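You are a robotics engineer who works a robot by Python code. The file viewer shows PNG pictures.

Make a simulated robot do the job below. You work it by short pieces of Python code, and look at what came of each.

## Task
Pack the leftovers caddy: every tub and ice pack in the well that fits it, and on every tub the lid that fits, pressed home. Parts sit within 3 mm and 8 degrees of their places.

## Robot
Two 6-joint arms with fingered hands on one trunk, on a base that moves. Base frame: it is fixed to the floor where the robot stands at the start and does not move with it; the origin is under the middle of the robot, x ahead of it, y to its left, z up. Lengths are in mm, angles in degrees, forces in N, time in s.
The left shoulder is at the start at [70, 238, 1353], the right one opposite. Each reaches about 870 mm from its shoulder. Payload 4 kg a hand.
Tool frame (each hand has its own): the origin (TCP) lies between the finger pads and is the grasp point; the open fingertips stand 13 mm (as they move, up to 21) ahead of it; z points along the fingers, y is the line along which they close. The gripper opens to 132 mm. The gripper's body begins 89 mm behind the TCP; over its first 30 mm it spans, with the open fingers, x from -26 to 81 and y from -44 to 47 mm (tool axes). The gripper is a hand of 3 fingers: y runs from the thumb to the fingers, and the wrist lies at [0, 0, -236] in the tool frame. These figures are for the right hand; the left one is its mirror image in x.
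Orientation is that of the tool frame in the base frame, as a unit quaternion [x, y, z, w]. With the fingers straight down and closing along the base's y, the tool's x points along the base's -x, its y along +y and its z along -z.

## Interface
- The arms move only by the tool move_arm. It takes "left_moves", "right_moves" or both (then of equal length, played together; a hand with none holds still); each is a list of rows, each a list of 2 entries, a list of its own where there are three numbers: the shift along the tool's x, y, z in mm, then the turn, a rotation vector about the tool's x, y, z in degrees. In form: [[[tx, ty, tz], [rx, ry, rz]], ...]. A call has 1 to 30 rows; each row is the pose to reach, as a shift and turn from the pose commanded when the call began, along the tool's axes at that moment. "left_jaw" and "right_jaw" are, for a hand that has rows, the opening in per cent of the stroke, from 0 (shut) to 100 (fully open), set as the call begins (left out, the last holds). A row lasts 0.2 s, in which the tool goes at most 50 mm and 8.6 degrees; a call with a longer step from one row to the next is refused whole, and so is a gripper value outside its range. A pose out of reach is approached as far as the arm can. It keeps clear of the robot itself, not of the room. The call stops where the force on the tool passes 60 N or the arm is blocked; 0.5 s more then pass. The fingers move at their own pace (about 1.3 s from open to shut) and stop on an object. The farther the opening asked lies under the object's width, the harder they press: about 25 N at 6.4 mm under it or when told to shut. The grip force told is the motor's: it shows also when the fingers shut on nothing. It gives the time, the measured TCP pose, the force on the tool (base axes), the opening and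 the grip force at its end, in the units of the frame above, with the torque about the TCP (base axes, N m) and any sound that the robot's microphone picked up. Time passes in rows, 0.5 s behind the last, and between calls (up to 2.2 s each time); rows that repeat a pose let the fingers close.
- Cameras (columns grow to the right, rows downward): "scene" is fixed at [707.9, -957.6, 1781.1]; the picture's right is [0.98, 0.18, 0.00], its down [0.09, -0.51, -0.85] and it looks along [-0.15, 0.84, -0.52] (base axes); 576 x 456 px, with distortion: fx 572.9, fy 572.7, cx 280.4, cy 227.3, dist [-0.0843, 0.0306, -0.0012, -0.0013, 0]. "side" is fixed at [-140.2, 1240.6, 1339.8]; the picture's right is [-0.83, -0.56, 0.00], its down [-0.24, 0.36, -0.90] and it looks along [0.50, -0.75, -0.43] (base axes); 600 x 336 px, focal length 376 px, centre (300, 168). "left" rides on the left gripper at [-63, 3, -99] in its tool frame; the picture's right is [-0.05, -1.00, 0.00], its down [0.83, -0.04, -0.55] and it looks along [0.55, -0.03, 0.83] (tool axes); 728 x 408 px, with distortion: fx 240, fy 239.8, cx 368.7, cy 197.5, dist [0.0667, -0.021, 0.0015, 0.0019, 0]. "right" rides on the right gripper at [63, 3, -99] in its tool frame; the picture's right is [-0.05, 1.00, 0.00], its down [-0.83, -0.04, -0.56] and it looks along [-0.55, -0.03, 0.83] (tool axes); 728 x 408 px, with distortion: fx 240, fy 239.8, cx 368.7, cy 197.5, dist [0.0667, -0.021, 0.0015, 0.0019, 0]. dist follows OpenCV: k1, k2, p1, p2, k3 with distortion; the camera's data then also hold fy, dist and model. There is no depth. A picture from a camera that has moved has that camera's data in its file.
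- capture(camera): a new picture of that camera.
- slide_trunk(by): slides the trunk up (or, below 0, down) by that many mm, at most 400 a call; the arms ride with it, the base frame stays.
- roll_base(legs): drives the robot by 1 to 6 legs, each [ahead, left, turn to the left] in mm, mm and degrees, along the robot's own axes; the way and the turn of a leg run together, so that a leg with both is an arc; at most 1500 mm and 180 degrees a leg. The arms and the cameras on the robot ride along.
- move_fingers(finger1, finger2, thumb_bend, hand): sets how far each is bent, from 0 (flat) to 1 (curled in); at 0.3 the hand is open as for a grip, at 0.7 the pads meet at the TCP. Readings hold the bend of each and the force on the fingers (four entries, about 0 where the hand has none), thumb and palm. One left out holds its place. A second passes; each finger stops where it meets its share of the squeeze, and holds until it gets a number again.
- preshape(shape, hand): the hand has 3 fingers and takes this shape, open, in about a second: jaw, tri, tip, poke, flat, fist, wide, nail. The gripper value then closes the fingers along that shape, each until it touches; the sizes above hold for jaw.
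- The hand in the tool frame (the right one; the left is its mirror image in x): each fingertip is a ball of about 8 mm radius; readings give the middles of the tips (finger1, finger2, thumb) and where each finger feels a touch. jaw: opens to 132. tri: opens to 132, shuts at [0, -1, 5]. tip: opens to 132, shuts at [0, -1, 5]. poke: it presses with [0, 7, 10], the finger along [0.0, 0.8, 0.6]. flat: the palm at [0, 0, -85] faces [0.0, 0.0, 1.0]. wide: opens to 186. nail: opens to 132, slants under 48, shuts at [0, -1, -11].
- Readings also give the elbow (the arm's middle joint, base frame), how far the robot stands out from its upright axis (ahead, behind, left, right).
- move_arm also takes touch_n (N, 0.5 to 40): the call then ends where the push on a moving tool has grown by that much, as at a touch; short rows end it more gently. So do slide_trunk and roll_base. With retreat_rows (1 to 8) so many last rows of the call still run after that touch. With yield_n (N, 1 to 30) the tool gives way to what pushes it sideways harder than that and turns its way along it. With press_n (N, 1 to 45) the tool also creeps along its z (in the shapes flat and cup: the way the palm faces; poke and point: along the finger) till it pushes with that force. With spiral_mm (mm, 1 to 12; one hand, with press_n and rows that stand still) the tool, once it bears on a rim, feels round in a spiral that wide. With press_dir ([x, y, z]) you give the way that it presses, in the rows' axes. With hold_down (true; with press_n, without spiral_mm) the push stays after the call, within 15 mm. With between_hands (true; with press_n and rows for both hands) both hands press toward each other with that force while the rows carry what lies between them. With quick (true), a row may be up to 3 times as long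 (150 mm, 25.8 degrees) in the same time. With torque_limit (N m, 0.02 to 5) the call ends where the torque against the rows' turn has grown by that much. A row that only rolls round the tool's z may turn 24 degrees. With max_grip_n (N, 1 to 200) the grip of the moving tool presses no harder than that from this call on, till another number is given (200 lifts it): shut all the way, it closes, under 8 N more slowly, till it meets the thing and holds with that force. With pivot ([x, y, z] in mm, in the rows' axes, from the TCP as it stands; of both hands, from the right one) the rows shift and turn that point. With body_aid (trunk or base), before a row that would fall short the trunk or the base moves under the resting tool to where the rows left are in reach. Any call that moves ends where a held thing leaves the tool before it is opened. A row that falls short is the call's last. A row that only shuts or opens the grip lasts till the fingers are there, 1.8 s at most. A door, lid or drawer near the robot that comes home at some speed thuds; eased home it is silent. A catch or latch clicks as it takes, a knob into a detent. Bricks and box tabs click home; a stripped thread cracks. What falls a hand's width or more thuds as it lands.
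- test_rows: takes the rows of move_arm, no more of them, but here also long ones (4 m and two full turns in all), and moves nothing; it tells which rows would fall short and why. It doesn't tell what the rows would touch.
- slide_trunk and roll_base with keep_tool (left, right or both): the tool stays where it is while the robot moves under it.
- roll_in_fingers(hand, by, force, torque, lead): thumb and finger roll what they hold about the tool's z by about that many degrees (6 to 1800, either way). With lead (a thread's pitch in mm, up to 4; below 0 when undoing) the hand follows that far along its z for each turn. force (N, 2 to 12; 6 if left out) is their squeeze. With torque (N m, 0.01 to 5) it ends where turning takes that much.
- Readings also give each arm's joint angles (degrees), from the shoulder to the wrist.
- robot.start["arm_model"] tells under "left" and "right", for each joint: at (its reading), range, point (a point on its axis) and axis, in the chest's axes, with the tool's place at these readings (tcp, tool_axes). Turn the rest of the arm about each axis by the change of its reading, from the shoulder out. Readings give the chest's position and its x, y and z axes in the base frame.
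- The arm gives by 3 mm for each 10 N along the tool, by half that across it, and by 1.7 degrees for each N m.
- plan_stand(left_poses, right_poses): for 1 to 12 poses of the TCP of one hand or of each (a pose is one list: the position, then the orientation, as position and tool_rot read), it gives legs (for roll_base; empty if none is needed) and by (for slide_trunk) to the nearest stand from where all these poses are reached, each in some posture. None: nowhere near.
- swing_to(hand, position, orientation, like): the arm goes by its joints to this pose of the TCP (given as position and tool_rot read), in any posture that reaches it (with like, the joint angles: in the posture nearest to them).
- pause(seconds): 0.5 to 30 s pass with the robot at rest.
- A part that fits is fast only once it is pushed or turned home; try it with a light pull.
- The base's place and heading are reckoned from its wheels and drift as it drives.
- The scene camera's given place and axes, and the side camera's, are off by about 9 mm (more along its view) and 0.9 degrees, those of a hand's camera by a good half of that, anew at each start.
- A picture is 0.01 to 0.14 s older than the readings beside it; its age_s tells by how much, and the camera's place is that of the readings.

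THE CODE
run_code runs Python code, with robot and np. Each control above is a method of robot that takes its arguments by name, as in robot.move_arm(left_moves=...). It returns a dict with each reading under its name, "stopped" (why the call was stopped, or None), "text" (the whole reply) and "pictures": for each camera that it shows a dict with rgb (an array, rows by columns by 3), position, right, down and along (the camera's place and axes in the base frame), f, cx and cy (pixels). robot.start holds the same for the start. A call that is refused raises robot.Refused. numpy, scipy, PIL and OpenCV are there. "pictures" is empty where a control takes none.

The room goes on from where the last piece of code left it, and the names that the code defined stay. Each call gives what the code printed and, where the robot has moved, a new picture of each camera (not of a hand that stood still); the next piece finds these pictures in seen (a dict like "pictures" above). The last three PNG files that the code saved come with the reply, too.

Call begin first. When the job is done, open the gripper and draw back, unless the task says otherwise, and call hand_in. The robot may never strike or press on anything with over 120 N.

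Request:
begin()

```text
The code runs in /workdir/runs/start0.
time_s: 0.0
left_position: [394.1, 474.8, 1214.6]
left_tool_rot: [0.001, 1.0, 0.0, -0.001]
left_wrist_force: [0.6, 0.8, -1.2]
left_ft_torque: [0.0, -0.03, 0.01]
left_grip_width: 132.0
left_finger_force: 0.0
left_shape: jaw
left_bend: [0.3, 0.3, 0.3]
left_finger forces: [0.0, 0.1, 0.0, 0.1, 0.0, 0.0]
left_fingertips: [[-11.0, 74.4, 5.5], [11.4, 73.9, 4.7], [-0.5, -75.1, 3.8]]
left_joint angles: [12.5, 96.3, 0.0, 110.3, -79.7, 99.6, -69.6]
left_elbow: [93.0, 555.9, 1394.0]
right_position: [411.6, -360.8, 1160.6]
right_tool_rot: [0.0, 1.0, 0.0, -0.001]
right_wrist_force: [0.4, -0.9, -0.5]
right_ft_torque: [-0.01, 0.0, 0.04]
right_grip_width: 132.0
right_finger_force: 0.0
right_shape: jaw
right_bend: [0.3, 0.3, 0.3]
right_finger forces: [0.0, 0.0, 0.0, 0.1, 0.1, 0.1]
right_fingertips: [[11.5, 73.7, 5.0], [-11.7, 74.1, 5.0], [-0.1, -74.5, 4.0]]
right_joint angles: [-15.3, 137.0, 0.0, 121.4, -54.8, 53.5, 116.2]
right_elbow: [163.7, -456.0, 1570.4]
trunk travel left (down, up): [-798.0, 142.0]
robot x, y, heading: [-1.5, 0.3, 0.2]
stands out: [482.0, 235.0, 623.0, 533.0]
chest position: [2.7, 1.9, 1353.1]
chest axes: [[1.0, 0.0, -0.0018], [0.0, 1.0, -0.0004], [0.0018, 0.0004, 1.0]]
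at 0 s; pictures: scene, right, left, side
```

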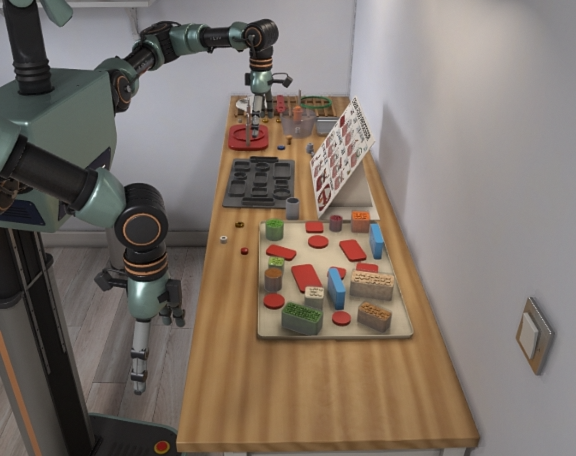

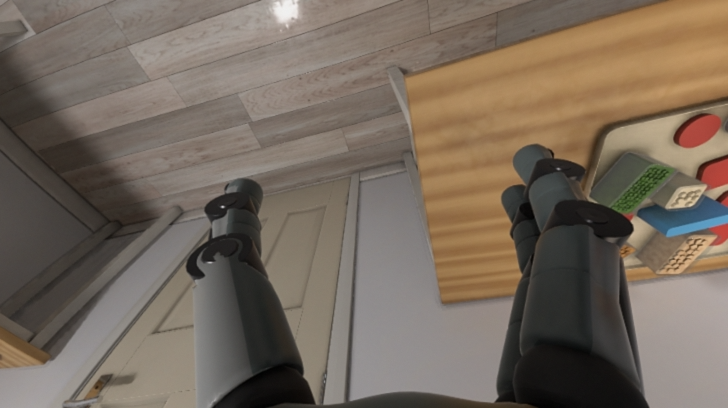

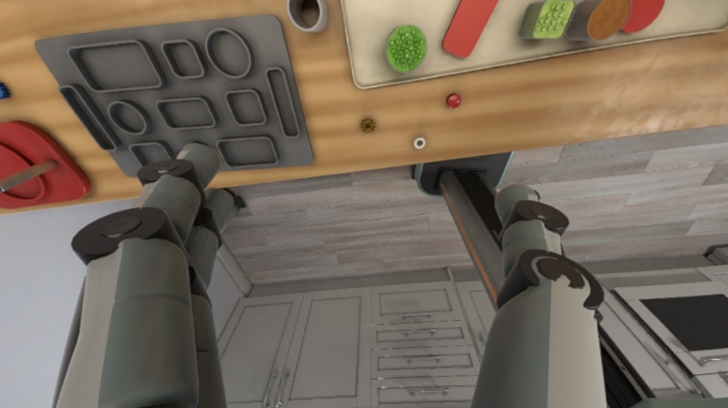

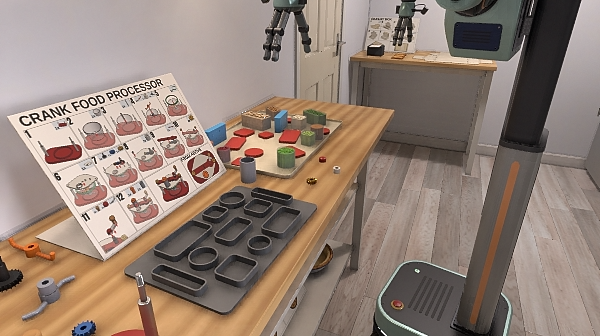

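```python
import cv2, json
from PIL import Image
st=robot.start
print(st.keys())
for k,v in st['pictures'].items():
    print(k,{a:(b if a!='rgb' else b.shape) for a,b in v.items()})
print(st['arm_model'])
def save(name,rgb,box=None,s=3):
    im=np.asarray(rgb)
    if box is not None:
        im=im[box[1]:box[3],box[0]:box[2]]
    im=cv2.resize(im,None,fx=s,fy=s,interpolation=cv2.INTER_CUBIC)
    Image.fromarray(im).save(name)
P=st['pictures']
save('a.png',P['scene']['rgb'],(200,130,440,360),5)
save('b.png',P['side']['rgb'],(100,90,400,330),4)
save('c.png',P['left']['rgb'],(0,0,728,230),2)
```

```text
dict_keys(['stopped', 'text', 'time_s', 'left_position', 'left_tool_rot', 'left_wrist_force', 'left_ft_torque', 'left_grip_width', 'left_finger_force', 'left_shape', 'left_bend', 'left_finger forces', 'left_fingertips', 'left_joint angles', 'left_elbow', 'right_position', 'right_tool_rot', 'right_wrist_force', 'right_ft_torque', 'right_grip_width', 'right_finger_force', 'right_shape', 'right_bend', 'right_finger forces', 'right_fingertips', 'right_joint angles', 'right_elbow', 'trunk travel left (down, up)', 'robot x, y, heading', 'stands out', 'chest position', 'chest axes', 'pictures', 'arm_model'])
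scene {'position': array([ 707.9, -957.6, 1781.1]), 'right': array([0.9838, 0.1794, 0.    ]), 'down': array([ 0.0936, -0.513 , -0.8533]), 'along': array([-0.1531,  0.8394, -0.5215]), 'f': 572.9, 'cx': 280.4, 'cy': 227.3, 'fy': 572.7, 'dist': array([-0.0843,  0.0306, -0.0012, -0.0013,  0.    ]), 'model': 'radial', 'age_s': 0.097, 'rgb': (456, 576, 3)}
right {'position': array([ 350.1, -358.3, 1258.9]), 'right': array([5.200e-02, 9.987e-01, 3.000e-04]), 'down': array([ 0.8317, -0.0436,  0.5536]), 'along': array([ 0.5529, -0.0285, -0.8328]), 'f': 240.0, 'cx': 368.7, 'cy': 197.5, 'fy': 239.8, 'dist': array([ 0.0667, -0.021 ,  0.0015,  0.0019,  0.    ]), 'model': 'radial', 'age_s': 0.119, 'rgb': (408, 728, 3)}
left {'position': array([ 458.1,  478.8, 1312.5]), 'right': array([ 5.250e-02, -9.986e-01,  3.000e-04]), 'down': array([-0.8304, -0.0435,  0.5555]), 'along': array([-0.5547, -0.0295, -0.8316]), 'f': 240.0, 'cx': 368.7, 'cy': 197.5, 'fy': 239.8, 'dist': array([ 0.0667, -0.021 ,  0.0015,  0.0019,  0.    ]), 'model': 'radial', 'age_s': 0.122, 'rgb': (408, 728, 3)}
side {'position': array([-140.2, 1240.6, 1339.8]), 'right': array([-0.83  , -0.5577,  0.    ]), 'down': array([-0.2414,  0.3593, -0.9015]), 'along': array([ 0.5028, -0.7482, -0.4329]), 'f': 375.7, 'cx': 300.0, 'cy': 168.0, 'age_s': 0.129, 'rgb': (336, 600, 3)}
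{'left': {'at': [12.54, 96.31, 0.0, 110.26, -79.74, 99.56, -69.57], 'range': [[-66.0, 170.0], [-23.0, 147.0], [0.0, 0.0], [2.0, 144.0], [-164.0, 164.0], [-115.0, 115.0], [-172.0, 172.0]], 'point': [[67.5, 167.3, 0.6], [67.5, 237.1, 0.7], [65.2, 332.7, 11.0], [89.0, 555.7, 41.7], [191.7, 548.8, 64.0], [389.8, 474.9, 100.0], [390.0, 475.0, 45.0]], 'axis': [[0.0, -1.0, -0.0004], [0.9757, -0.0001, 0.2189], [0.0, 0.0, 0.0], [0.2176, 0.1103, -0.9698], [-0.9237, 0.3443, -0.1681], [0.3491, 0.9371, 0.0012], [-0.0023, -0.0004, 1.0]], 'slides': [False, False, False, False, False, False, False], 'tcp': [390.4, 475.0, -136.3], 'tool_axes': [[-1.0, -0.0001, -0.0023], [-0.0001, 1.0, 0.0004], [0.0023, 0.0004, -1.0]]}, 'right': {'at': [-15.34, 136.97, 0.0, 121.43, -54.78, 53.55, 116.16], 'range': [[-66.0, 170.0], [-23.0, 147.0], [0.0, 0.0], [2.0, 144.0], [-164.0, 164.0], [-115.0, 115.0], [-172.0, 172.0]], 'point': [[67.5, -168.5, 0.5], [67.5, -238.3, 0.5], [86.0, -303.9, 68.3], [158.0, -457.1, 218.6], [250.9, -438.6, 172.7], [406.0, -362.2, 45.8], [406.2, -362.1, -9.2]], 'axis': [[0.0, -1.0, -0.0004], [-0.9649, -0.0001, 0.2628], [0.0, 0.0, 0.0], [0.1793, 0.7307, 0.6587], [0.7231, 0.3561, -0.5919], [-0.4416, 0.8972, 0.0004], [0.0024, 0.0016, -1.0]], 'slides': [False, False, False, False, False, False, False], 'tcp': [406.6, -361.8, -190.6], 'tool_axes': [[-1.0, -0.0008, -0.0024], [-0.0008, 1.0, 0.0016], [0.0024, 0.0016, -1.0]]}}
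at 0 s; pictures: a.png, b.png, c.png
```

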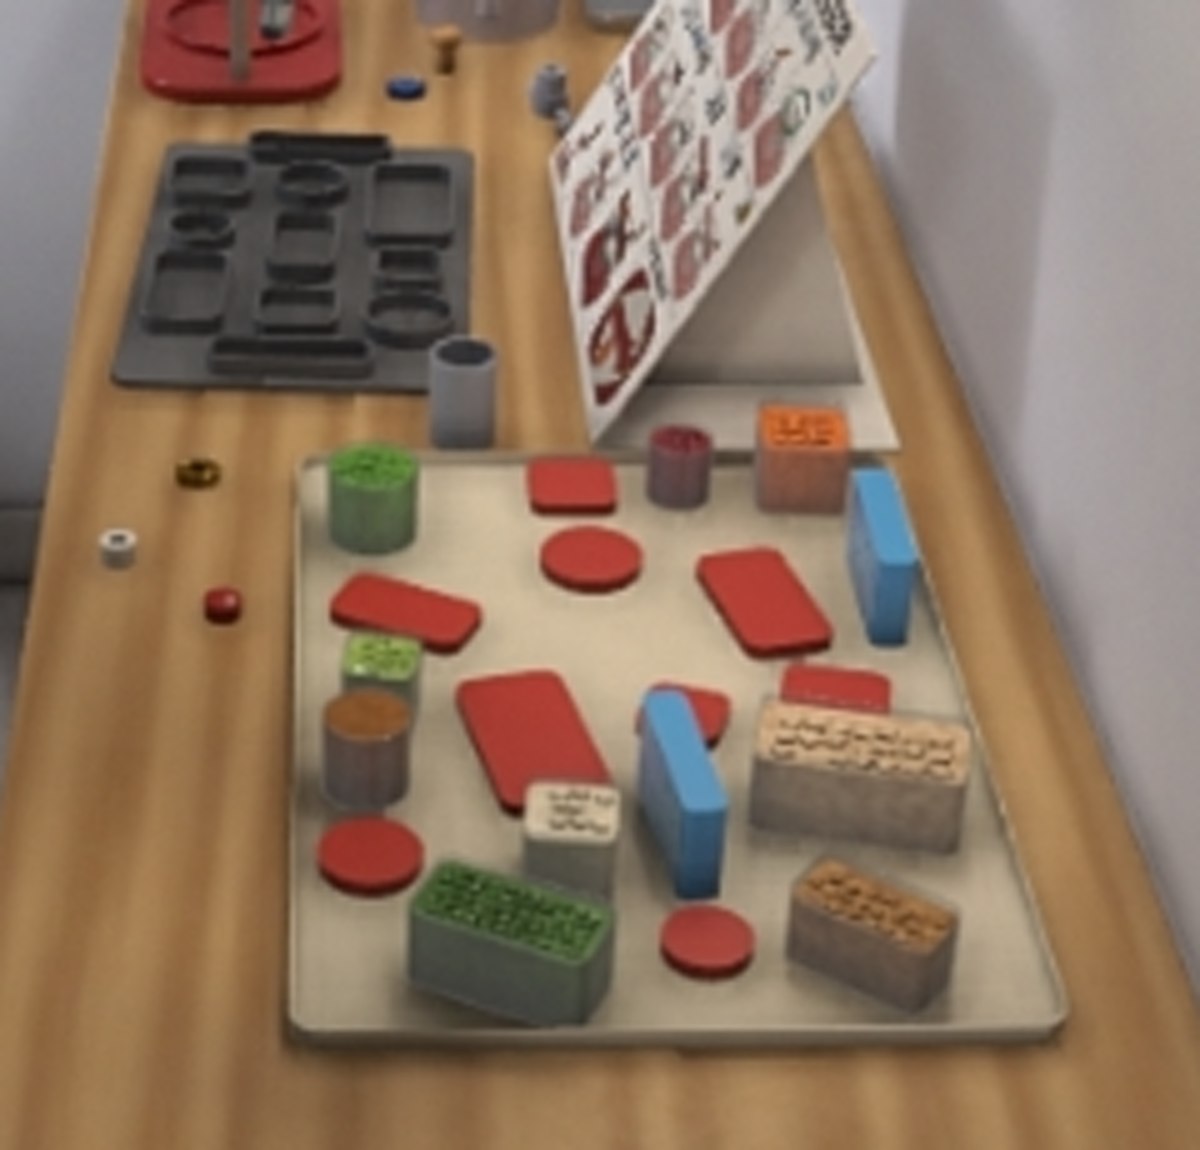

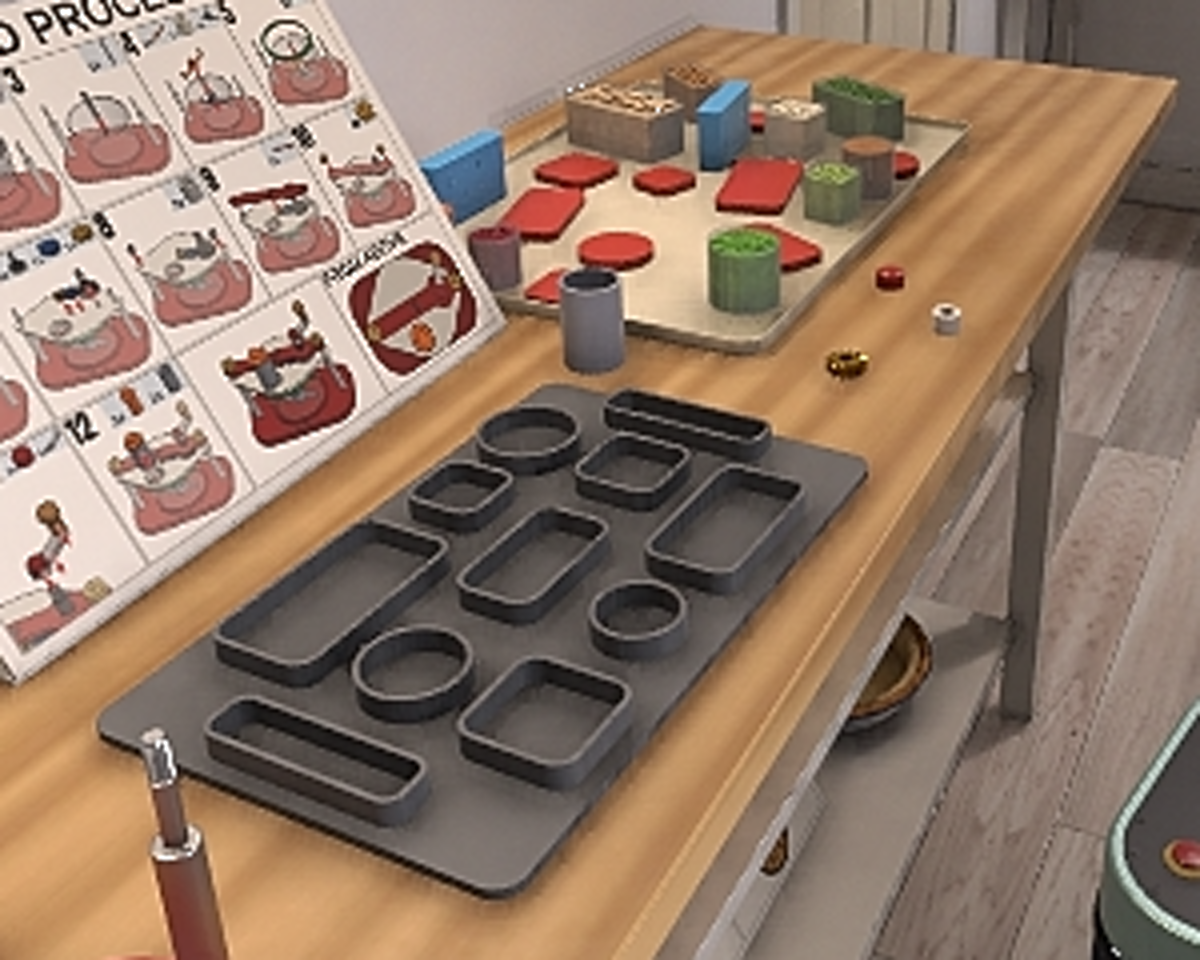

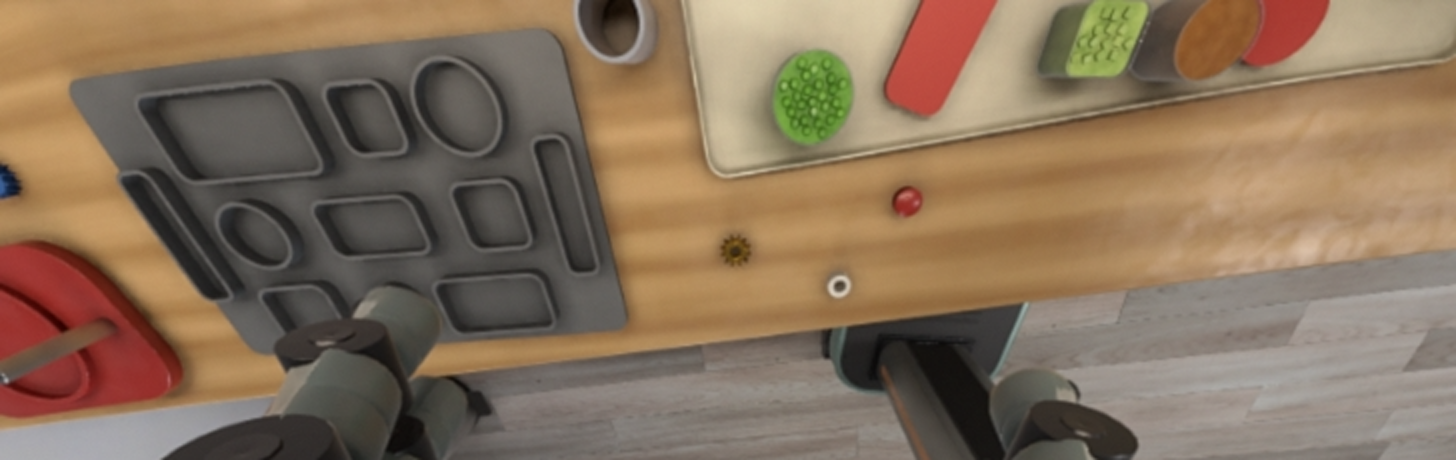

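```python
from scipy.spatial.transform import Rotation as Rot
from scipy.optimize import least_squares
np.set_printoptions(precision=1,suppress=True,linewidth=160)
def camR(c): return np.array([c['right'],c['down'],c['along']],float)  # rows
def camK(c): return np.array([[c['f'],0,c['cx']],[0,c.get('fy',c['f']),c['cy']],[0,0,1.]])
def camD(c): return np.array(c.get('dist',np.zeros(5)),float)
def proj(c,pts):
    pts=np.atleast_2d(np.array(pts,float))
    q=(pts-np.array(c['position']))@camR(c).T
    x=q[:,0]/q[:,2]; y=q[:,1]/q[:,2]
    k1,k2,p1,p2,k3=camD(c)
    r2=x*x+y*y
    rad=1+k1*r2+k2*r2*r2+k3*r2**3
    xd=x*rad+2*p1*x*y+p2*(r2+2*x*x); yd=y*rad+p1*(r2+2*y*y)+2*p2*x*y
    return np.c_[c['f']*xd+c['cx'],c.get('fy',c['f'])*yd+c['cy']]
def rays(c,uv):
    uv=np.atleast_2d(np.array(uv,float))
    xd=(uv[:,0]-c['cx'])/c['f']; yd=(uv[:,1]-c['cy'])/c.get('fy',c['f'])
    k1,k2,p1,p2,k3=camD(c)
    x=xd.copy();y=yd.copy()
    for i in range(40):
        r2=x*x+y*y
        rad=1+k1*r2+k2*r2*r2+k3*r2**3
        x=(xd-(2*p1*x*y+p2*(r2+2*x*x)))/rad; y=(yd-(p1*(r2+2*y*y)+2*p2*x*y))/rad
    d=np.c_[x,y,np.ones(len(x))]@camR(c)
    return d/np.linalg.norm(d,axis=1)[:,None]
def onz(c,uv,z):
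    d=rays(c,uv); p=np.array(c['position'])
    t=(z-p[2])/d[:,2]
    return p+d*t[:,None]
def tri(obs):
    A=np.zeros((3,3));b=np.zeros(3)
    for c,uv in obs:
        d=rays(c,uv)[0]; M=np.eye(3)-np.outer(d,d); A+=M; b+=M@np.array(c['position'])
    X=np.linalg.solve(A,b)
    return X,[np.round(proj(c,X)[0]-np.array(uv),1) for c,uv in obs]
S,Sd,L0,R0=P['scene'],P['side'],P['left'],P['right']
def a2(u,v): return (200+u/5-0.4,130+v/5-0.4)
def b2(u,v): return (100+u/4-0.375,90+v/4-0.375)
def c2(u,v): return (u/2-.25,v/2-.25)
print('gear',tri([(S,a2(198,473)),(Sd,b2(847,364)),(L0,c2(735,250))]))
print('white',tri([(S,a2(118,540)),(Sd,b2(946,312)),(L0,c2(839,286))]))
print('red',tri([(S,a2(222,603)),(Sd,b2(890,277)),(L0,c2(907,201))]))
print('peas top',tri([(S,a2(373,467)),(Sd,b2(745,242)),(L0,c2(813,96))]))
print('brown top',tri([(S,a2(366,714)),(Sd,b2(868,148)),(L0,c2(1217,34))]))
print('caddy corner',tri([(S,a2(112,384)),(Sd,b2(870,462)),(L0,c2(626,328))]))
print('well round big',tri([(S,a2(410,312)),(Sd,b2(529,432)),(L0,c2(456,106))]))
print('well sq',tri([(S,a2(298,301)),(Sd,b2(632,462)),(L0,c2(489,214))]))
```

```text
gear (array([324.9, 480.8, 879.8]), [array([2. , 1.6]), array([ 2.7, -1.6]), array([-3.6,  0.6])])
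white (array([301.3, 385.4, 888.6]), [array([2.2, 1.6]), array([ 3.1, -2.2]), array([-4.1, -0.4])])
red (array([373.6, 341.5, 882.1]), [array([2.3, 1.8]), array([ 2.8, -2.4]), array([-5.3,  0.2])])
peas top (array([442.6, 434.1, 924.7]), [array([2.3, 1.6]), array([ 2.3, -1.8]), array([-5.1,  2.1])])
brown top (array([484.4, 195.3, 924.1]), [array([2.4, 1.8]), array([ 2.4, -3.3]), array([-12.2,   1.7])])
caddy corner (array([243.4, 582.8, 879.6]), [array([2. , 0.8]), array([ 3.5, -0.6]), array([-2.3,  0. ])])
well round big (array([418.8, 688.4, 893.2]), [array([2.1, 0.8]), array([ 2.1, -0.3]), array([-2.4,  2.9])])
well sq (array([344.3, 683. , 895.6]), [array([2. , 1.2]), array([ 2.2, -0.5]), array([-2.7,  2.4])])
at 0 s; pictures: none, as the robot has not moved
```

```python
def ortho(c,z,xr,yr,res=1.0,grid=50,img=None):
    # picture: up = +x, right = -y
    xs=np.arange(xr[1],xr[0],-res); ys=np.arange(yr[1],yr[0],-res)
    X,Y=np.meshgrid(xs,ys,indexing='ij')
    pts=np.c_[X.ravel(),Y.ravel(),np.full(X.size,z)]
    uv=proj(c,pts)
    q=(pts-np.array(c['position']))@camR(c).T
    bad=(q[:,2]<1)|((q[:,0]**2+q[:,1]**2)>(q[:,2]**2)*3.2)
    uv[bad]=-10
    im=cv2.remap(c['rgb'] if img is None else img,uv[:,0].reshape(X.shape).astype(np.float32),uv[:,1].reshape(X.shape).astype(np.float32),cv2.INTER_CUBIC)
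    im=np.ascontiguousarray(im)
    if grid:
        for x in np.arange(np.ceil(xr[0]/grid)*grid,xr[1],grid):
            r=int(round((xr[1]-x)/res)); cv2.line(im,(0,r),(8,r),(255,255,0),1); cv2.putText(im,str(int(x)),(10,r+4),0,0.4,(255,255,0),1)
            for y in np.arange(np.ceil(yr[0]/grid)*grid,yr[1],grid):
                cc=int(round((yr[1]-y)/res)); cv2.drawMarker(im,(cc,r),(0,255,255),cv2.MARKER_CROSS,5,1)
        for y in np.arange(np.ceil(yr[0]/grid)*grid,yr[1],grid):
            cc=int(round((yr[1]-y)/res)); cv2.putText(im,str(int(y)),(cc-12,12),0,0.4,(255,255,0),1)
    return im
def sv(name,im): Image.fromarray(im).save(name)
sv('a.png',ortho(S,877,(100,1000),(-350,1300),1.1,100))
sv('b.png',ortho(Sd,877,(100,1000),(-350,1300),1.1,100))
```

```text
at 0 s; pictures: a.png, b.png
```

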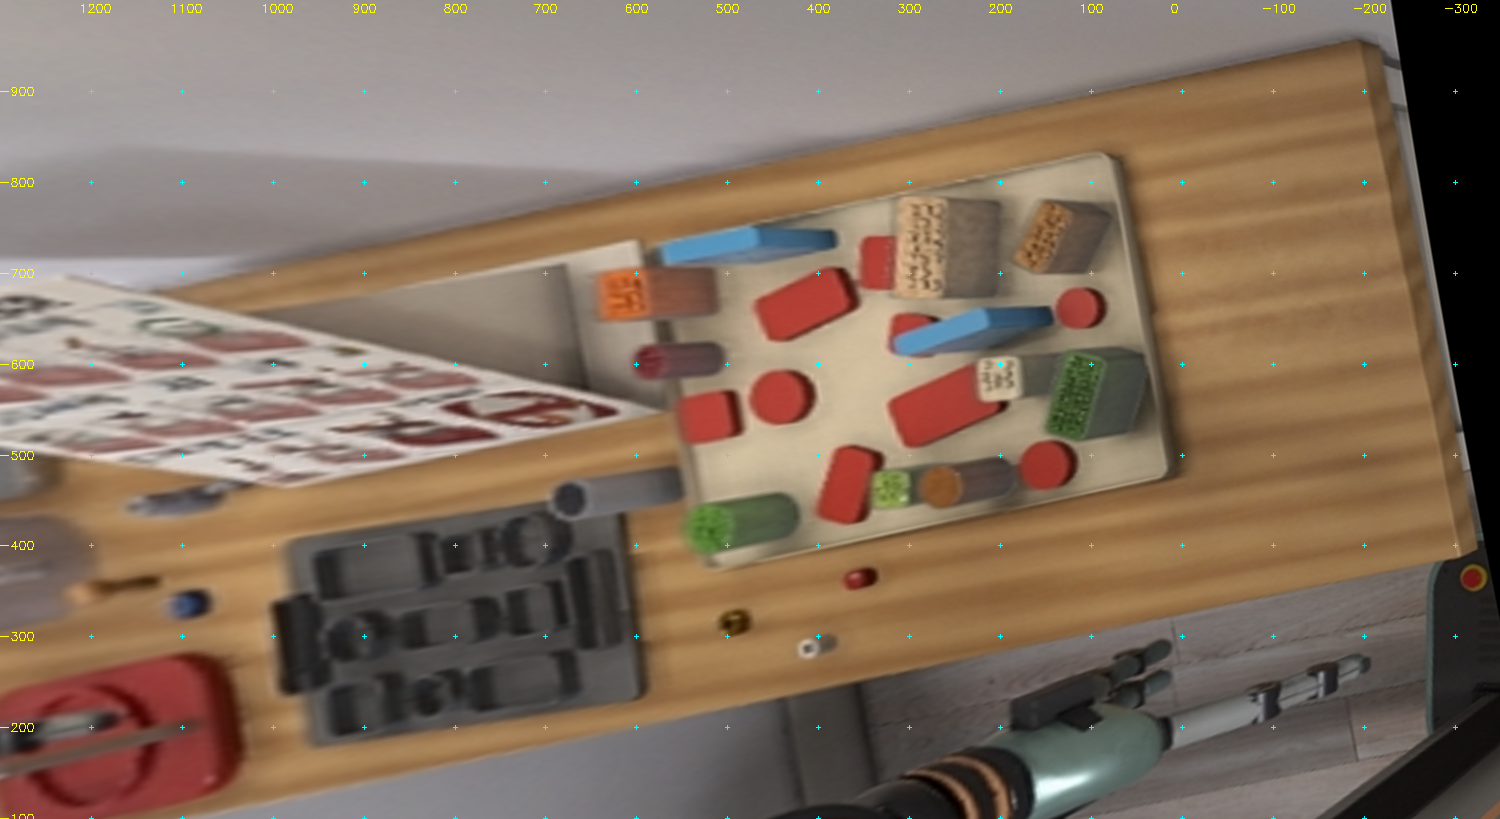

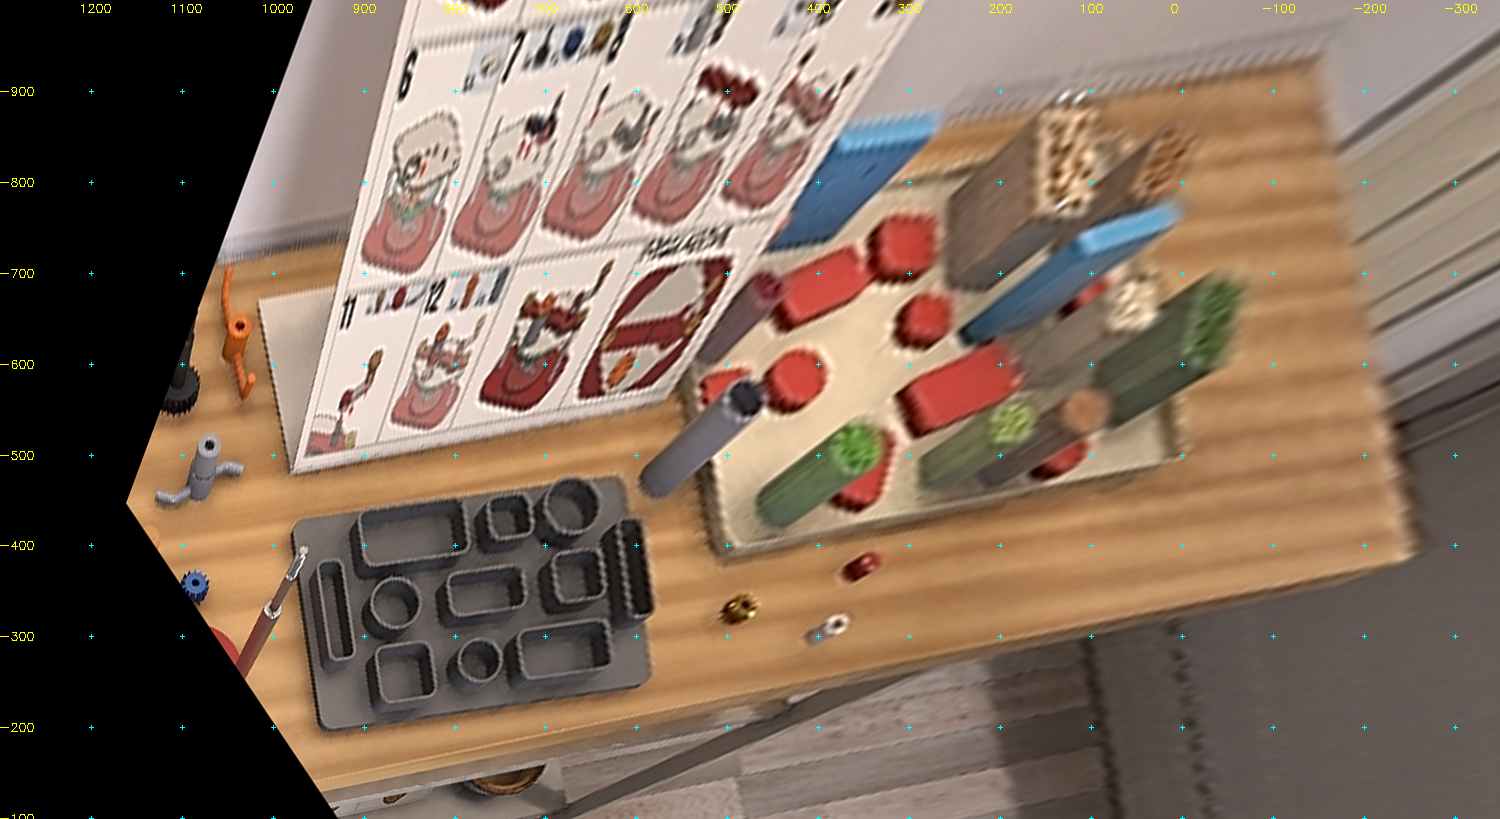

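```python
AM=st['arm_model']
def fk(hand,q,allpts=False):
    m=AM[hand]; R=np.eye(3); t=np.zeros(3); pts=[]
    for i in range(7):
        p=np.array(m['point'][i]); a=np.array(m['axis'][i],float)
        pts.append(R@p+t)
        if np.linalg.norm(a)<.5: continue
        Ri=Rot.from_rotvec(a/np.linalg.norm(a)*np.radians(q[i]-m['at'][i])).as_matrix()
        ti=p-Ri@p
        t=R@ti+t; R=R@Ri
    tcp=R@np.array(m['tcp'])+t; Rt=R@np.array(m['tool_axes']).T
    return (tcp,Rt,pts) if allpts else (tcp,Rt)
def Rdown(yaw):
    return Rot.from_euler('z',yaw,degrees=True).as_matrix()@np.diag([-1.,1,-1])
def ik(hand,p,R,q0=None):
    m=AM[hand]; idx=[0,1,3,4,5,6]
    q0=np.array(m['at'] if q0 is None else q0,float)
    lo=np.array([m['range'][i][0] for i in idx]);hi=np.array([m['range'][i][1] for i in idx])
    def f(x):
        q=q0.copy();q[idx]=x
        t,Rt=fk(hand,q)
        return np.r_[t-p,300*Rot.from_matrix(Rt@R.T).as_rotvec()]
    r=least_squares(f,np.clip(q0[idx],lo+.01,hi-.01),bounds=(lo,hi),max_nfev=60)
    q=q0.copy();q[idx]=r.x
    return q,np.linalg.norm(r.fun)
m=AM['left']
sh=np.array(m['point'][1]);el=np.array(m['point'][3]);wr=np.array(m['point'][5])
print(np.linalg.norm(el-sh),np.linalg.norm(wr-el))
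for e in [2,10,20,30,40,60,144]:
    q=np.array(m['at']);q[3]=e
    print(e,np.linalg.norm(fk('left',q,True)[2][5]-sh))
dq=[0,1,0,0]
poses=[[740,120,900]+dq,[740,430,900]+dq,[570,70,890]+dq,[250,880,900]+dq,[420,850,900]+dq,[260,680,900]+dq,[300,940,900]+dq,[740,120,1020]+dq,[300,940,1020]+dq]
r=robot.plan_stand(left_poses=poses); print(r['text'])
r=robot.plan_stand(right_poses=poses); print(r['text'])
```

```text
321.94597372851246 316.8724822385182
2 636.9644818160245
10 638.8053953872258
20 636.730681392192
30 629.8103727793241
40 618.0971476730269
60 580.6844100113551
144 253.40391925210824
legs: None
by: None
legs: None
by: None
at 0 s; pictures: scene, side
```

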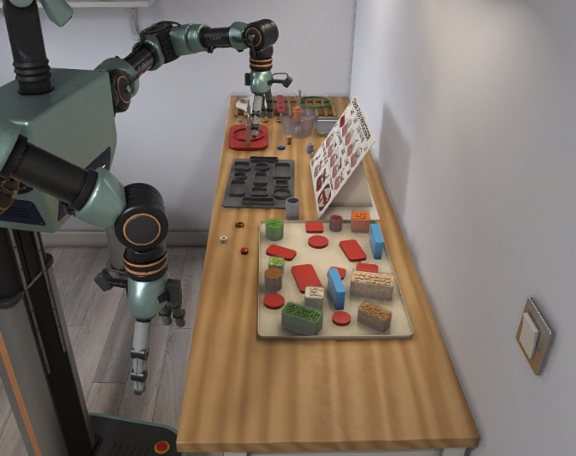

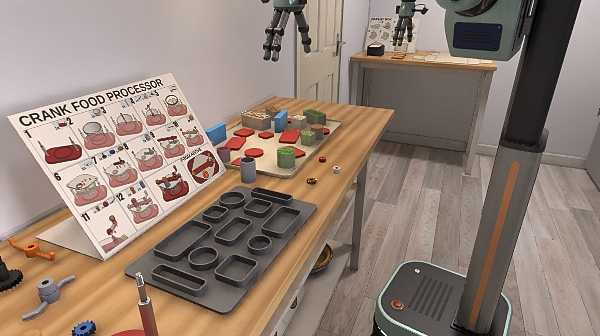

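```python
im=Sd['rgb'].copy()
im=cv2.resize(im,None,fx=2.5,fy=2.5,interpolation=cv2.INTER_CUBIC)
def poly(im,c,pts,s,col,closed=True,off=(0,0)):
    uv=(proj(c,pts)-np.array(off)+.5)*s-.5
    cv2.polylines(im,[np.round(uv*16).astype(np.int32)],closed,col,1,cv2.LINE_AA,4)
for z,col in [(0,(255,0,0)),(200,(0,255,0)),(300,(0,255,255))]:
    poly(im,Sd,[[235,235,z],[235,-235,z],[-235,-235,z],[-235,235,z]],2.5,col)
# table edge
e1=onz(Sd,[b2(1176,80)],875)[0]; e2=onz(Sd,[b2(612,958)],875)[0]
print(e1,e2)
poly(im,Sd,[[*e1[:2],0],[*e2[:2],0]],2.5,(255,0,255))
poly(im,Sd,[[*e1[:2],200],[*e2[:2],200]],2.5,(255,255,0))
sv('a.png',im)
im=cv2.resize(S['rgb'],None,fx=2.5,fy=2.5,interpolation=cv2.INTER_CUBIC)
for z,col in [(0,(255,0,0)),(200,(0,255,0)),(300,(0,255,255))]:
    poly(im,S,[[235,235,z],[235,-235,z],[-235,-235,z],[-235,235,z]],2.5,col)
sv('b.png',im)
```

```text
[ 389.1 -256.2  875. ] [145.6 943.5 875. ]
at 0 s; pictures: a.png, b.png
```

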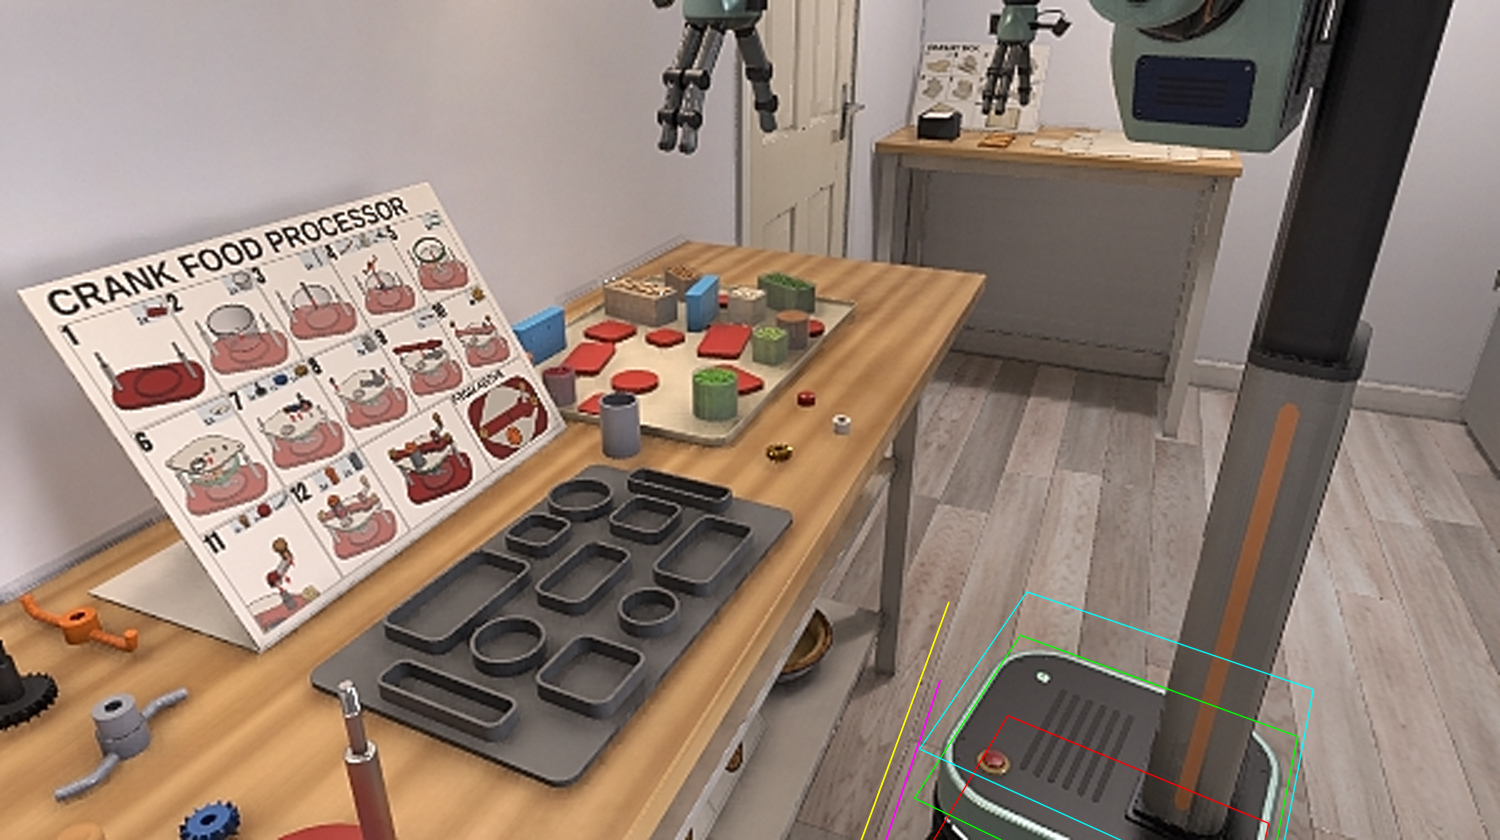

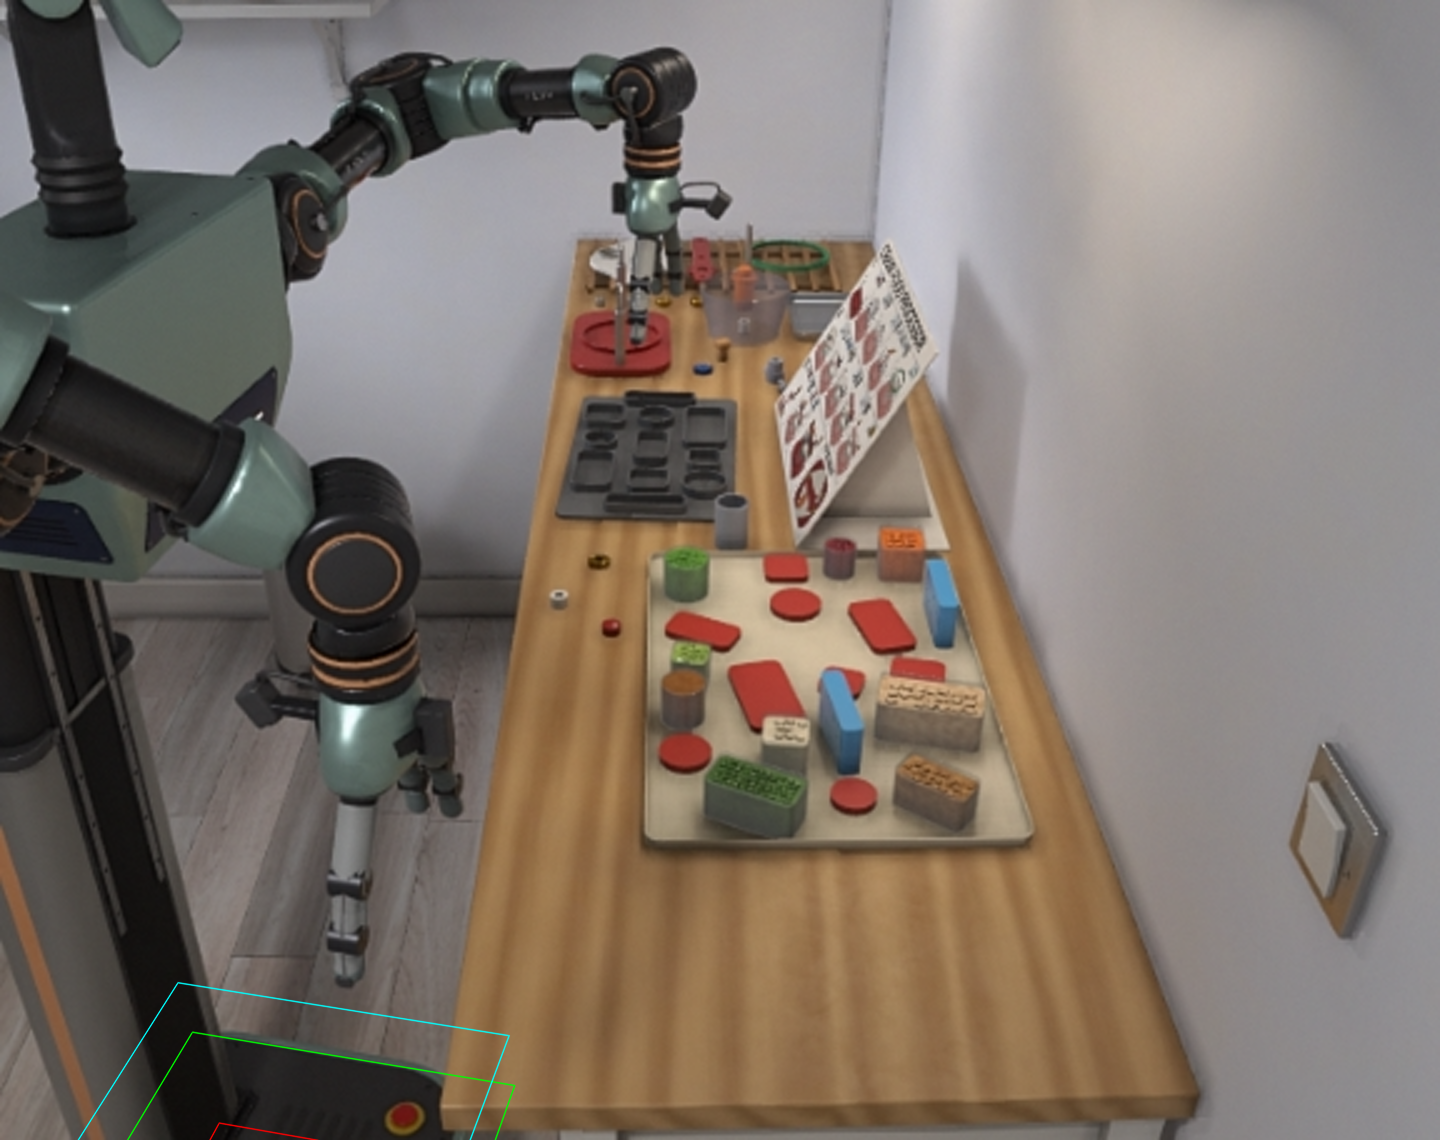

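```python
TH=np.radians(11.0)
def uv2xy(u,v): return np.array([u*np.cos(TH)-v*np.sin(TH),u*np.sin(TH)+v*np.cos(TH)])
def xy2uv(x,y): return np.array([x*np.cos(TH)+y*np.sin(TH),-x*np.sin(TH)+y*np.cos(TH)])
tg={'brownrect':(742,120,910),'big':(732,230,910),'ice1':(735,430,920),'orange':(680,530,910),'green':(570,70,910),'lidsm':(662,112,885),'lidsq':(715,320,885),'peas':(442,434,910),
'wI2':(315,940,920),'wSq':(250,865,910),'wBig':(405,850,910),'wRect':(270,690,910),'wI1':(355,620,920),'wR':(419,688,910),'wr':(265,780,910)}
def tochest(p,stand):
    bx,by,h,dz=stand
    Rz=Rot.from_euler('z',h,degrees=True).as_matrix()
    return Rz.T@(np.array(p,float)-np.array([bx,by,1353+dz])),Rz
for rel,vs,dz in [(-45,300,-60),(-35,300,-80),(-55,300,-60),(-60,340,-60),(-90,320,-60)]:
    a=np.radians(abs(rel)); sup=135*(np.cos(a)+np.sin(a))+100
    ub=330-sup-5; so=Rot.from_euler('z',rel,degrees=True).apply([70,238,0])
    vb=vs-so[1]; b=uv2xy(ub,vb); stand=(b[0],b[1],11+rel,dz)
    print('rel',rel,'stand',np.array(stand),'shoulder u',ub+so[0])
    for k,p in tg.items():
        pc,Rz=tochest(p,stand)
        q,e=ik('left',pc,Rdown(0))
        pts=fk('left',q,True)[2]
        print('  ',k,q,round(e,1),'elbow z',round(pts[3][2]+1353+dz),'d',round(np.linalg.norm(pc+[0,0,236]-sh)))
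```

```text
rel -45 stand [ -1.1 184.4 -34.  -60. ] shoulder u 251.87005768508888
   brownrect [  49.1   16.1    0.    50.8 -164.    99.3  -99.3] 31.8 elbow z 1115 d 616
   big [  40.5   25.2    0.    62.2 -160.4  104.8 -101.9] 0.0 elbow z 1093 d 575
   ice1 [  26.6   51.1    0.    64.  -135.2   99.1 -110.2] 0.0 elbow z 1127 d 571
   orange [  -8.8   77.     0.    72.9  -99.9   77.9 -107. ] 0.0 elbow z 1218 d 547
   green [  26.     6.9    0.    91.1 -164.   115.   -85.9] 48.6 elbow z 1021 d 493
   lidsm [  34.7   13.1    0.    72.5 -164.   106.8  -92.7] 26.5 elbow z 1054 d 555
   lidsq [  28.    37.1    0.    69.9 -147.1  101.6 -102.2] 0.0 elbow z 1082 d 556
   peas [ -38.3   90.     0.   126.  -113.8   69.4  -47.7] 84.8 elbow z 1275 d 308
   wI2 [ -66.    71.2    0.    18.5  -38.3   66.5 -172. ] 103.6 elbow z 1224 d 626
   wSq [ -66.    67.2    0.    23.4  -40.1   68.1 -172. ] 137.9 elbow z 1216 d 546
   wBig [ -66.    77.8    0.    24.7  -32.5   68.6 -172. ] 72.4 elbow z 1239 d 571
   wRect [ -66.    69.6    0.    40.2  -36.4   68.6 -172. ] 203.2 elbow z 1221 d 386
   wI1 [ -66.    85.2    0.   120.4 -137.8   61.6  -39.4] 208.5 elbow z 1256 d 352
   wR [ -66.    83.7    0.    41.4  -30.7   66.9 -165.9] 143.7 elbow z 1252 d 441
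   wr [ -66.    68.9    0.    29.8  -37.9   70.6 -172. ] 163.5 elbow z 1219 d 468
rel -35 stand [  8.6 149.6 -24.  -80. ] shoulder u 230.83349006537333
   brownrect [  53.8    9.1    0.    47.1 -164.    99.3  -94.4] 58.9 elbow z 1111 d 629
   big [  45.8   17.1    0.    60.2 -164.   106.   -97.8] 20.9 elbow z 1082 d 590
   ice1 [  42.1   37.4    0.    57.  -152.3  104.1 -109.9] 0.0 elbow z 1105 d 587
   orange [  23.    54.8    0.    67.4 -130.4   99.1 -108.6] 0.0 elbow z 1115 d 562
   green [-45.7 147.    0.  117.7 -17.9   8.8 -97.9] 185.8 elbow z 1440 d 501
   lidsm [  38.8    6.8    0.    70.3 -164.   108.2  -89.1] 56.1 elbow z 1045 d 566
   lidsq [  38.5   25.3    0.    64.7 -159.8  105.2 -100.9] 0.0 elbow z 1066 d 569
   peas [ -28.9   90.     0.   125.1 -106.9   73.   -51.5] 54.4 elbow z 1259 d 318
   wI2 [ -61.9   79.4    0.    16.2  -36.1   71.6 -172. ] 58.0 elbow z 1220 d 630
   wSq [ -66.    76.1    0.    21.4  -33.7   73.4 -172. ] 102.0 elbow z 1215 d 548
   wBig [ -66.    86.2    0.    24.9  -26.8   71.  -172. ] 44.6 elbow z 1238 d 578
   wRect [ -66.    78.3    0.    37.6  -30.2   73.8 -172. ] 191.0 elbow z 1220 d 388
   wI1 [ -44.2   90.     0.    81.2  -78.7   67.5 -103.8] 186.2 elbow z 1253 d 358
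   wR [ -48.    90.     0.    50.7  -53.5   69.7 -141.4] 128.3 elbow z 1252 d 449
   wr [ -66.    77.7    0.    27.5  -31.7   75.7 -172. ] 140.2 elbow z 1219 d 470
rel -55 stand [ -5.8 223.8 -44.  -60. ] shoulder u 272.0901921989482
   brownrect [  47.    22.9    0.    52.  -164.   100.8 -104. ] 2.3 elbow z 1115 d 599
   big [  31.4   37.4    0.    69.2 -147.6  104.4 -102.9] 0.0 elbow z 1092 d 557
   ice1 [   1.    71.3    0.    71.4 -108.1   85.2 -107.6] 0.0 elbow z 1192 d 551
   orange [ -33.1   90.     0.    63.6  -73.4   65.2 -120.8] 39.8 elbow z 1277 d 528
   green [  23.5   12.6    0.    93.6 -164.   115.   -87.8] 21.9 elbow z 1019 d 480
   lidsm [  31.5   19.9    0.    75.3 -162.3  107.7  -95.2] 0.0 elbow z 1053 d 540
   lidsq [  14.2   51.8    0.    76.4 -130.1   95.7 -100.7] 0.0 elbow z 1109 d 537
   peas [ -46.9   90.     0.   132.  -124.1   69.9  -37.9] 114.0 elbow z 1272 d 290
   wI2 [ -66.    62.9    0.    18.1  -44.5   63.8 -172. ] 151.8 elbow z 1207 d 618
   wSq [ -66.    58.8    0.    24.1  -46.6   64.6 -172. ] 181.3 elbow z 1199 d 540
   wBig [ -66.    70.2    0.    23.   -38.    68.3 -172. ] 117.0 elbow z 1222 d 560
   wRect [ -66.    56.1    0.   119.  -150.2   76.6  -57.4] 263.6 elbow z 1193 d 378
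   wI1 [ -66.    70.4    0.   132.9 -150.5   80.7  -39. ] 222.7 elbow z 1222 d 339
   wR [ -66.    75.2    0.    36.1  -32.7   70.3 -172. ] 165.2 elbow z 1233 d 427
   wr [ -66.    61.     0.    30.4  -43.9   67.9 -172. ] 199.2 elbow z 1203 d 461
rel -60 stand [-13.9 284.2 -49.  -60. ] shoulder u 281.70061658979716
   brownrect [  50.5   23.9    0.    45.3 -164.    97.6 -106.6] 6.3 elbow z 1131 d 615
   big [  33.1   37.6    0.    66.1 -148.3  103.4 -104.7] 0.0 elbow z 1098 d 566
   ice1 [  -5.    75.4    0.    73.7 -102.7   81.3 -106. ] 0.0 elbow z 1211 d 545
   orange [ -34.    90.     0.    64.6  -73.3   65.5 -120.1] 51.1 elbow z 1277 d 513
   green [  28.2   13.     0.    87.6 -164.   115.   -89.2] 17.7 elbow z 1033 d 504
   lidsm [  35.1   20.3    0.    69.1 -162.9  105.4  -97.4] 0.0 elbow z 1065 d 558
   lidsq [  14.4   52.     0.    75.8 -129.9   95.5 -101.2] 0.0 elbow z 1110 d 539
   peas [ -45.8   90.     0.   134.9 -124.8   70.7  -35.5] 99.7 elbow z 1272 d 279
   wI2 [ -66.    59.9    0.    20.   -46.2   64.8 -172. ] 173.3 elbow z 1201 d 578
   wSq [ -66.    55.5    0.    27.8  -48.7   64.2 -172. ] 207.5 elbow z 1192 d 500
   wBig [ -66.    67.9    0.    25.1  -39.3   69.2 -172. ] 143.1 elbow z 1217 d 522
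   wRect [ -66.    48.4    0.   137.  -159.3   93.8  -53.1] 244.8 elbow z 1179 d 341
   wI1 [ -66.    66.4    0.   143.  -154.6   89.1  -36.5] 202.6 elbow z 1214 d 306
   wR [ -66.    73.4    0.    40.1  -33.6   69.  -172. ] 189.0 elbow z 1229 d 394
   wr [ -66.    57.8    0.    35.4  -45.9   66.2 -172. ] 226.2 elbow z 1197 d 422
rel -90 stand [ 13.9 400.  -79.  -60. ] shoulder u 328.0
   brownrect [  12.7   62.5    0.    65.6 -120.1   90.9 -111.5] 0.0 elbow z 1156 d 567
   big [ -30.7   90.     0.    70.3  -78.3   65.3 -112.8] 35.1 elbow z 1279 d 517
   ice1 [ -66.    88.7    0.    36.2  -28.5   68.5 -164.7] 101.4 elbow z 1264 d 498
   orange [ -66.    77.9    0.    32.4  -31.2   70.8 -172. ] 131.5 elbow z 1239 d 471
   green [   5.5   53.5    0.    98.1 -125.6  100.3  -83.4] 0.0 elbow z 1107 d 462
   lidsm [  -0.7   63.8    0.    84.  -116.    86.8  -95.4] 0.0 elbow z 1152 d 513
   lidsq [ -46.    90.     0.    62.5  -63.5   58.6 -127.4] 75.8 elbow z 1272 d 491
   peas [ -66.    72.7    0.   144.  -151.7   78.9  -31.6] 136.6 elbow z 1227 d 241
   wI2 [ -66.     8.     0.     2.  -164.   -66.4  -89.4] 152.3 elbow z 1137 d 580
   wSq [ -66.     1.4    0.     2.  -164.   -74.7  -94.4] 158.3 elbow z 1135 d 508
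   wBig [ -66.    40.7    0.    31.4  -61.3   52.4 -172. ] 254.5 elbow z 1167 d 515
   wRect [ -66.    21.3    0.   144.  -164.   108.1  -72.2] 275.4 elbow z 1144 d 344
   wI1 [ -66.    32.2    0.   144.  -164.   102.3  -63.6] 231.2 elbow z 1156 d 294
   wR [ -66.    37.     0.   128.  -162.2   92.4  -64.6] 285.1 elbow z 1162 d 378
   wr [ -66.    18.     0.    79.2 -150.4   44.3 -101.9] 331.2 elbow z 1142 d 427
at 0 s; pictures: none, as the robot has not moved
```

```python
t,Rt,pts=fk('left',np.zeros(7),True)
print(t,Rt,np.array(pts))
print('leg foot',xy2uv(*onz(Sd,[(885/2.5,672/2.5)],0)[0][:2]),xy2uv(*onz(Sd,[(894/2.5,670/2.5)],0)[0][:2]))
print('edge',xy2uv(*e1[:2]),xy2uv(*e2[:2]))
SH=np.array([67.5,237.1,0.7])
def ik_fast(p,R,branch=0,flip=False):
    # analytic IK in chest frame for the left arm; returns q or None
    w=np.array(p)-R[:,2]*236.3-SH
    r=np.linalg.norm(w)
    L1=np.hypot(320.6,30);L2=np.hypot(315.5,30);a1=np.arctan2(30,320.6);a2=np.arctan2(30,315.5)
    c=(r*r-L1*L1-L2*L2)/(2*L1*L2)
    if abs(c)>1: return None
    q4=np.arccos(c)+a1+a2
    fx=L1*np.sin(a1)+L2*np.sin(q4-a2); fz=L1*np.cos(a1)+L2*np.cos(q4-a2)
    s=w[1]/fz
    if abs(s)>1: return None
    q2=np.arcsin(s)
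    if branch: q2=np.pi-q2
    zz=fz*np.cos(q2)
    q1=np.arctan2(w[0],-w[2])-np.arctan2(fx,zz)
    q1=(q1+np.pi)%(2*np.pi)-np.pi
    R3=(Rot.from_rotvec([0,-q1,0])*Rot.from_rotvec([q2,0,0])*Rot.from_rotvec([0,-q4,0])).as_matrix()
    return np.degrees([q1,q2,0,q4]),R3
q=np.array(m['at']); t,Rt=fk('left',q)
print(ik_fast(t,Rt)[0])
for i in (4,5,6):
    q=np.zeros(7);q[i]=10
    print(i,Rot.from_matrix(fk('left',q)[1]@fk('left',np.zeros(7))[1].T).as_rotvec(degrees=True))
```

```text
[  69.1  237.4 -871.6] [[-0.  1.  0.]
 [ 1.  0.  0.]
 [ 0.  0. -1.]] [[  67.5  167.3    0.6]
 [  67.5  237.1    0.7]
 [  67.7  237.1  -95.5]
 [  98.   237.2 -319.8]
 [  68.3  237.3 -420.8]
 [  68.8  237.4 -635.3]
 [  68.8  237.3 -690.3]]
leg foot [ 443.  -302.8] [ 427.1 -316.4]
edge [ 333.1 -325.8] [323.  898.4]
[ 21.5  83.8   0.  110.3]
4 [-0. -0. 10.]
5 [  0. -10.  -0.]
6 [-0. -0. 10.]
at 0 s; pictures: none, as the robot has not moved
```

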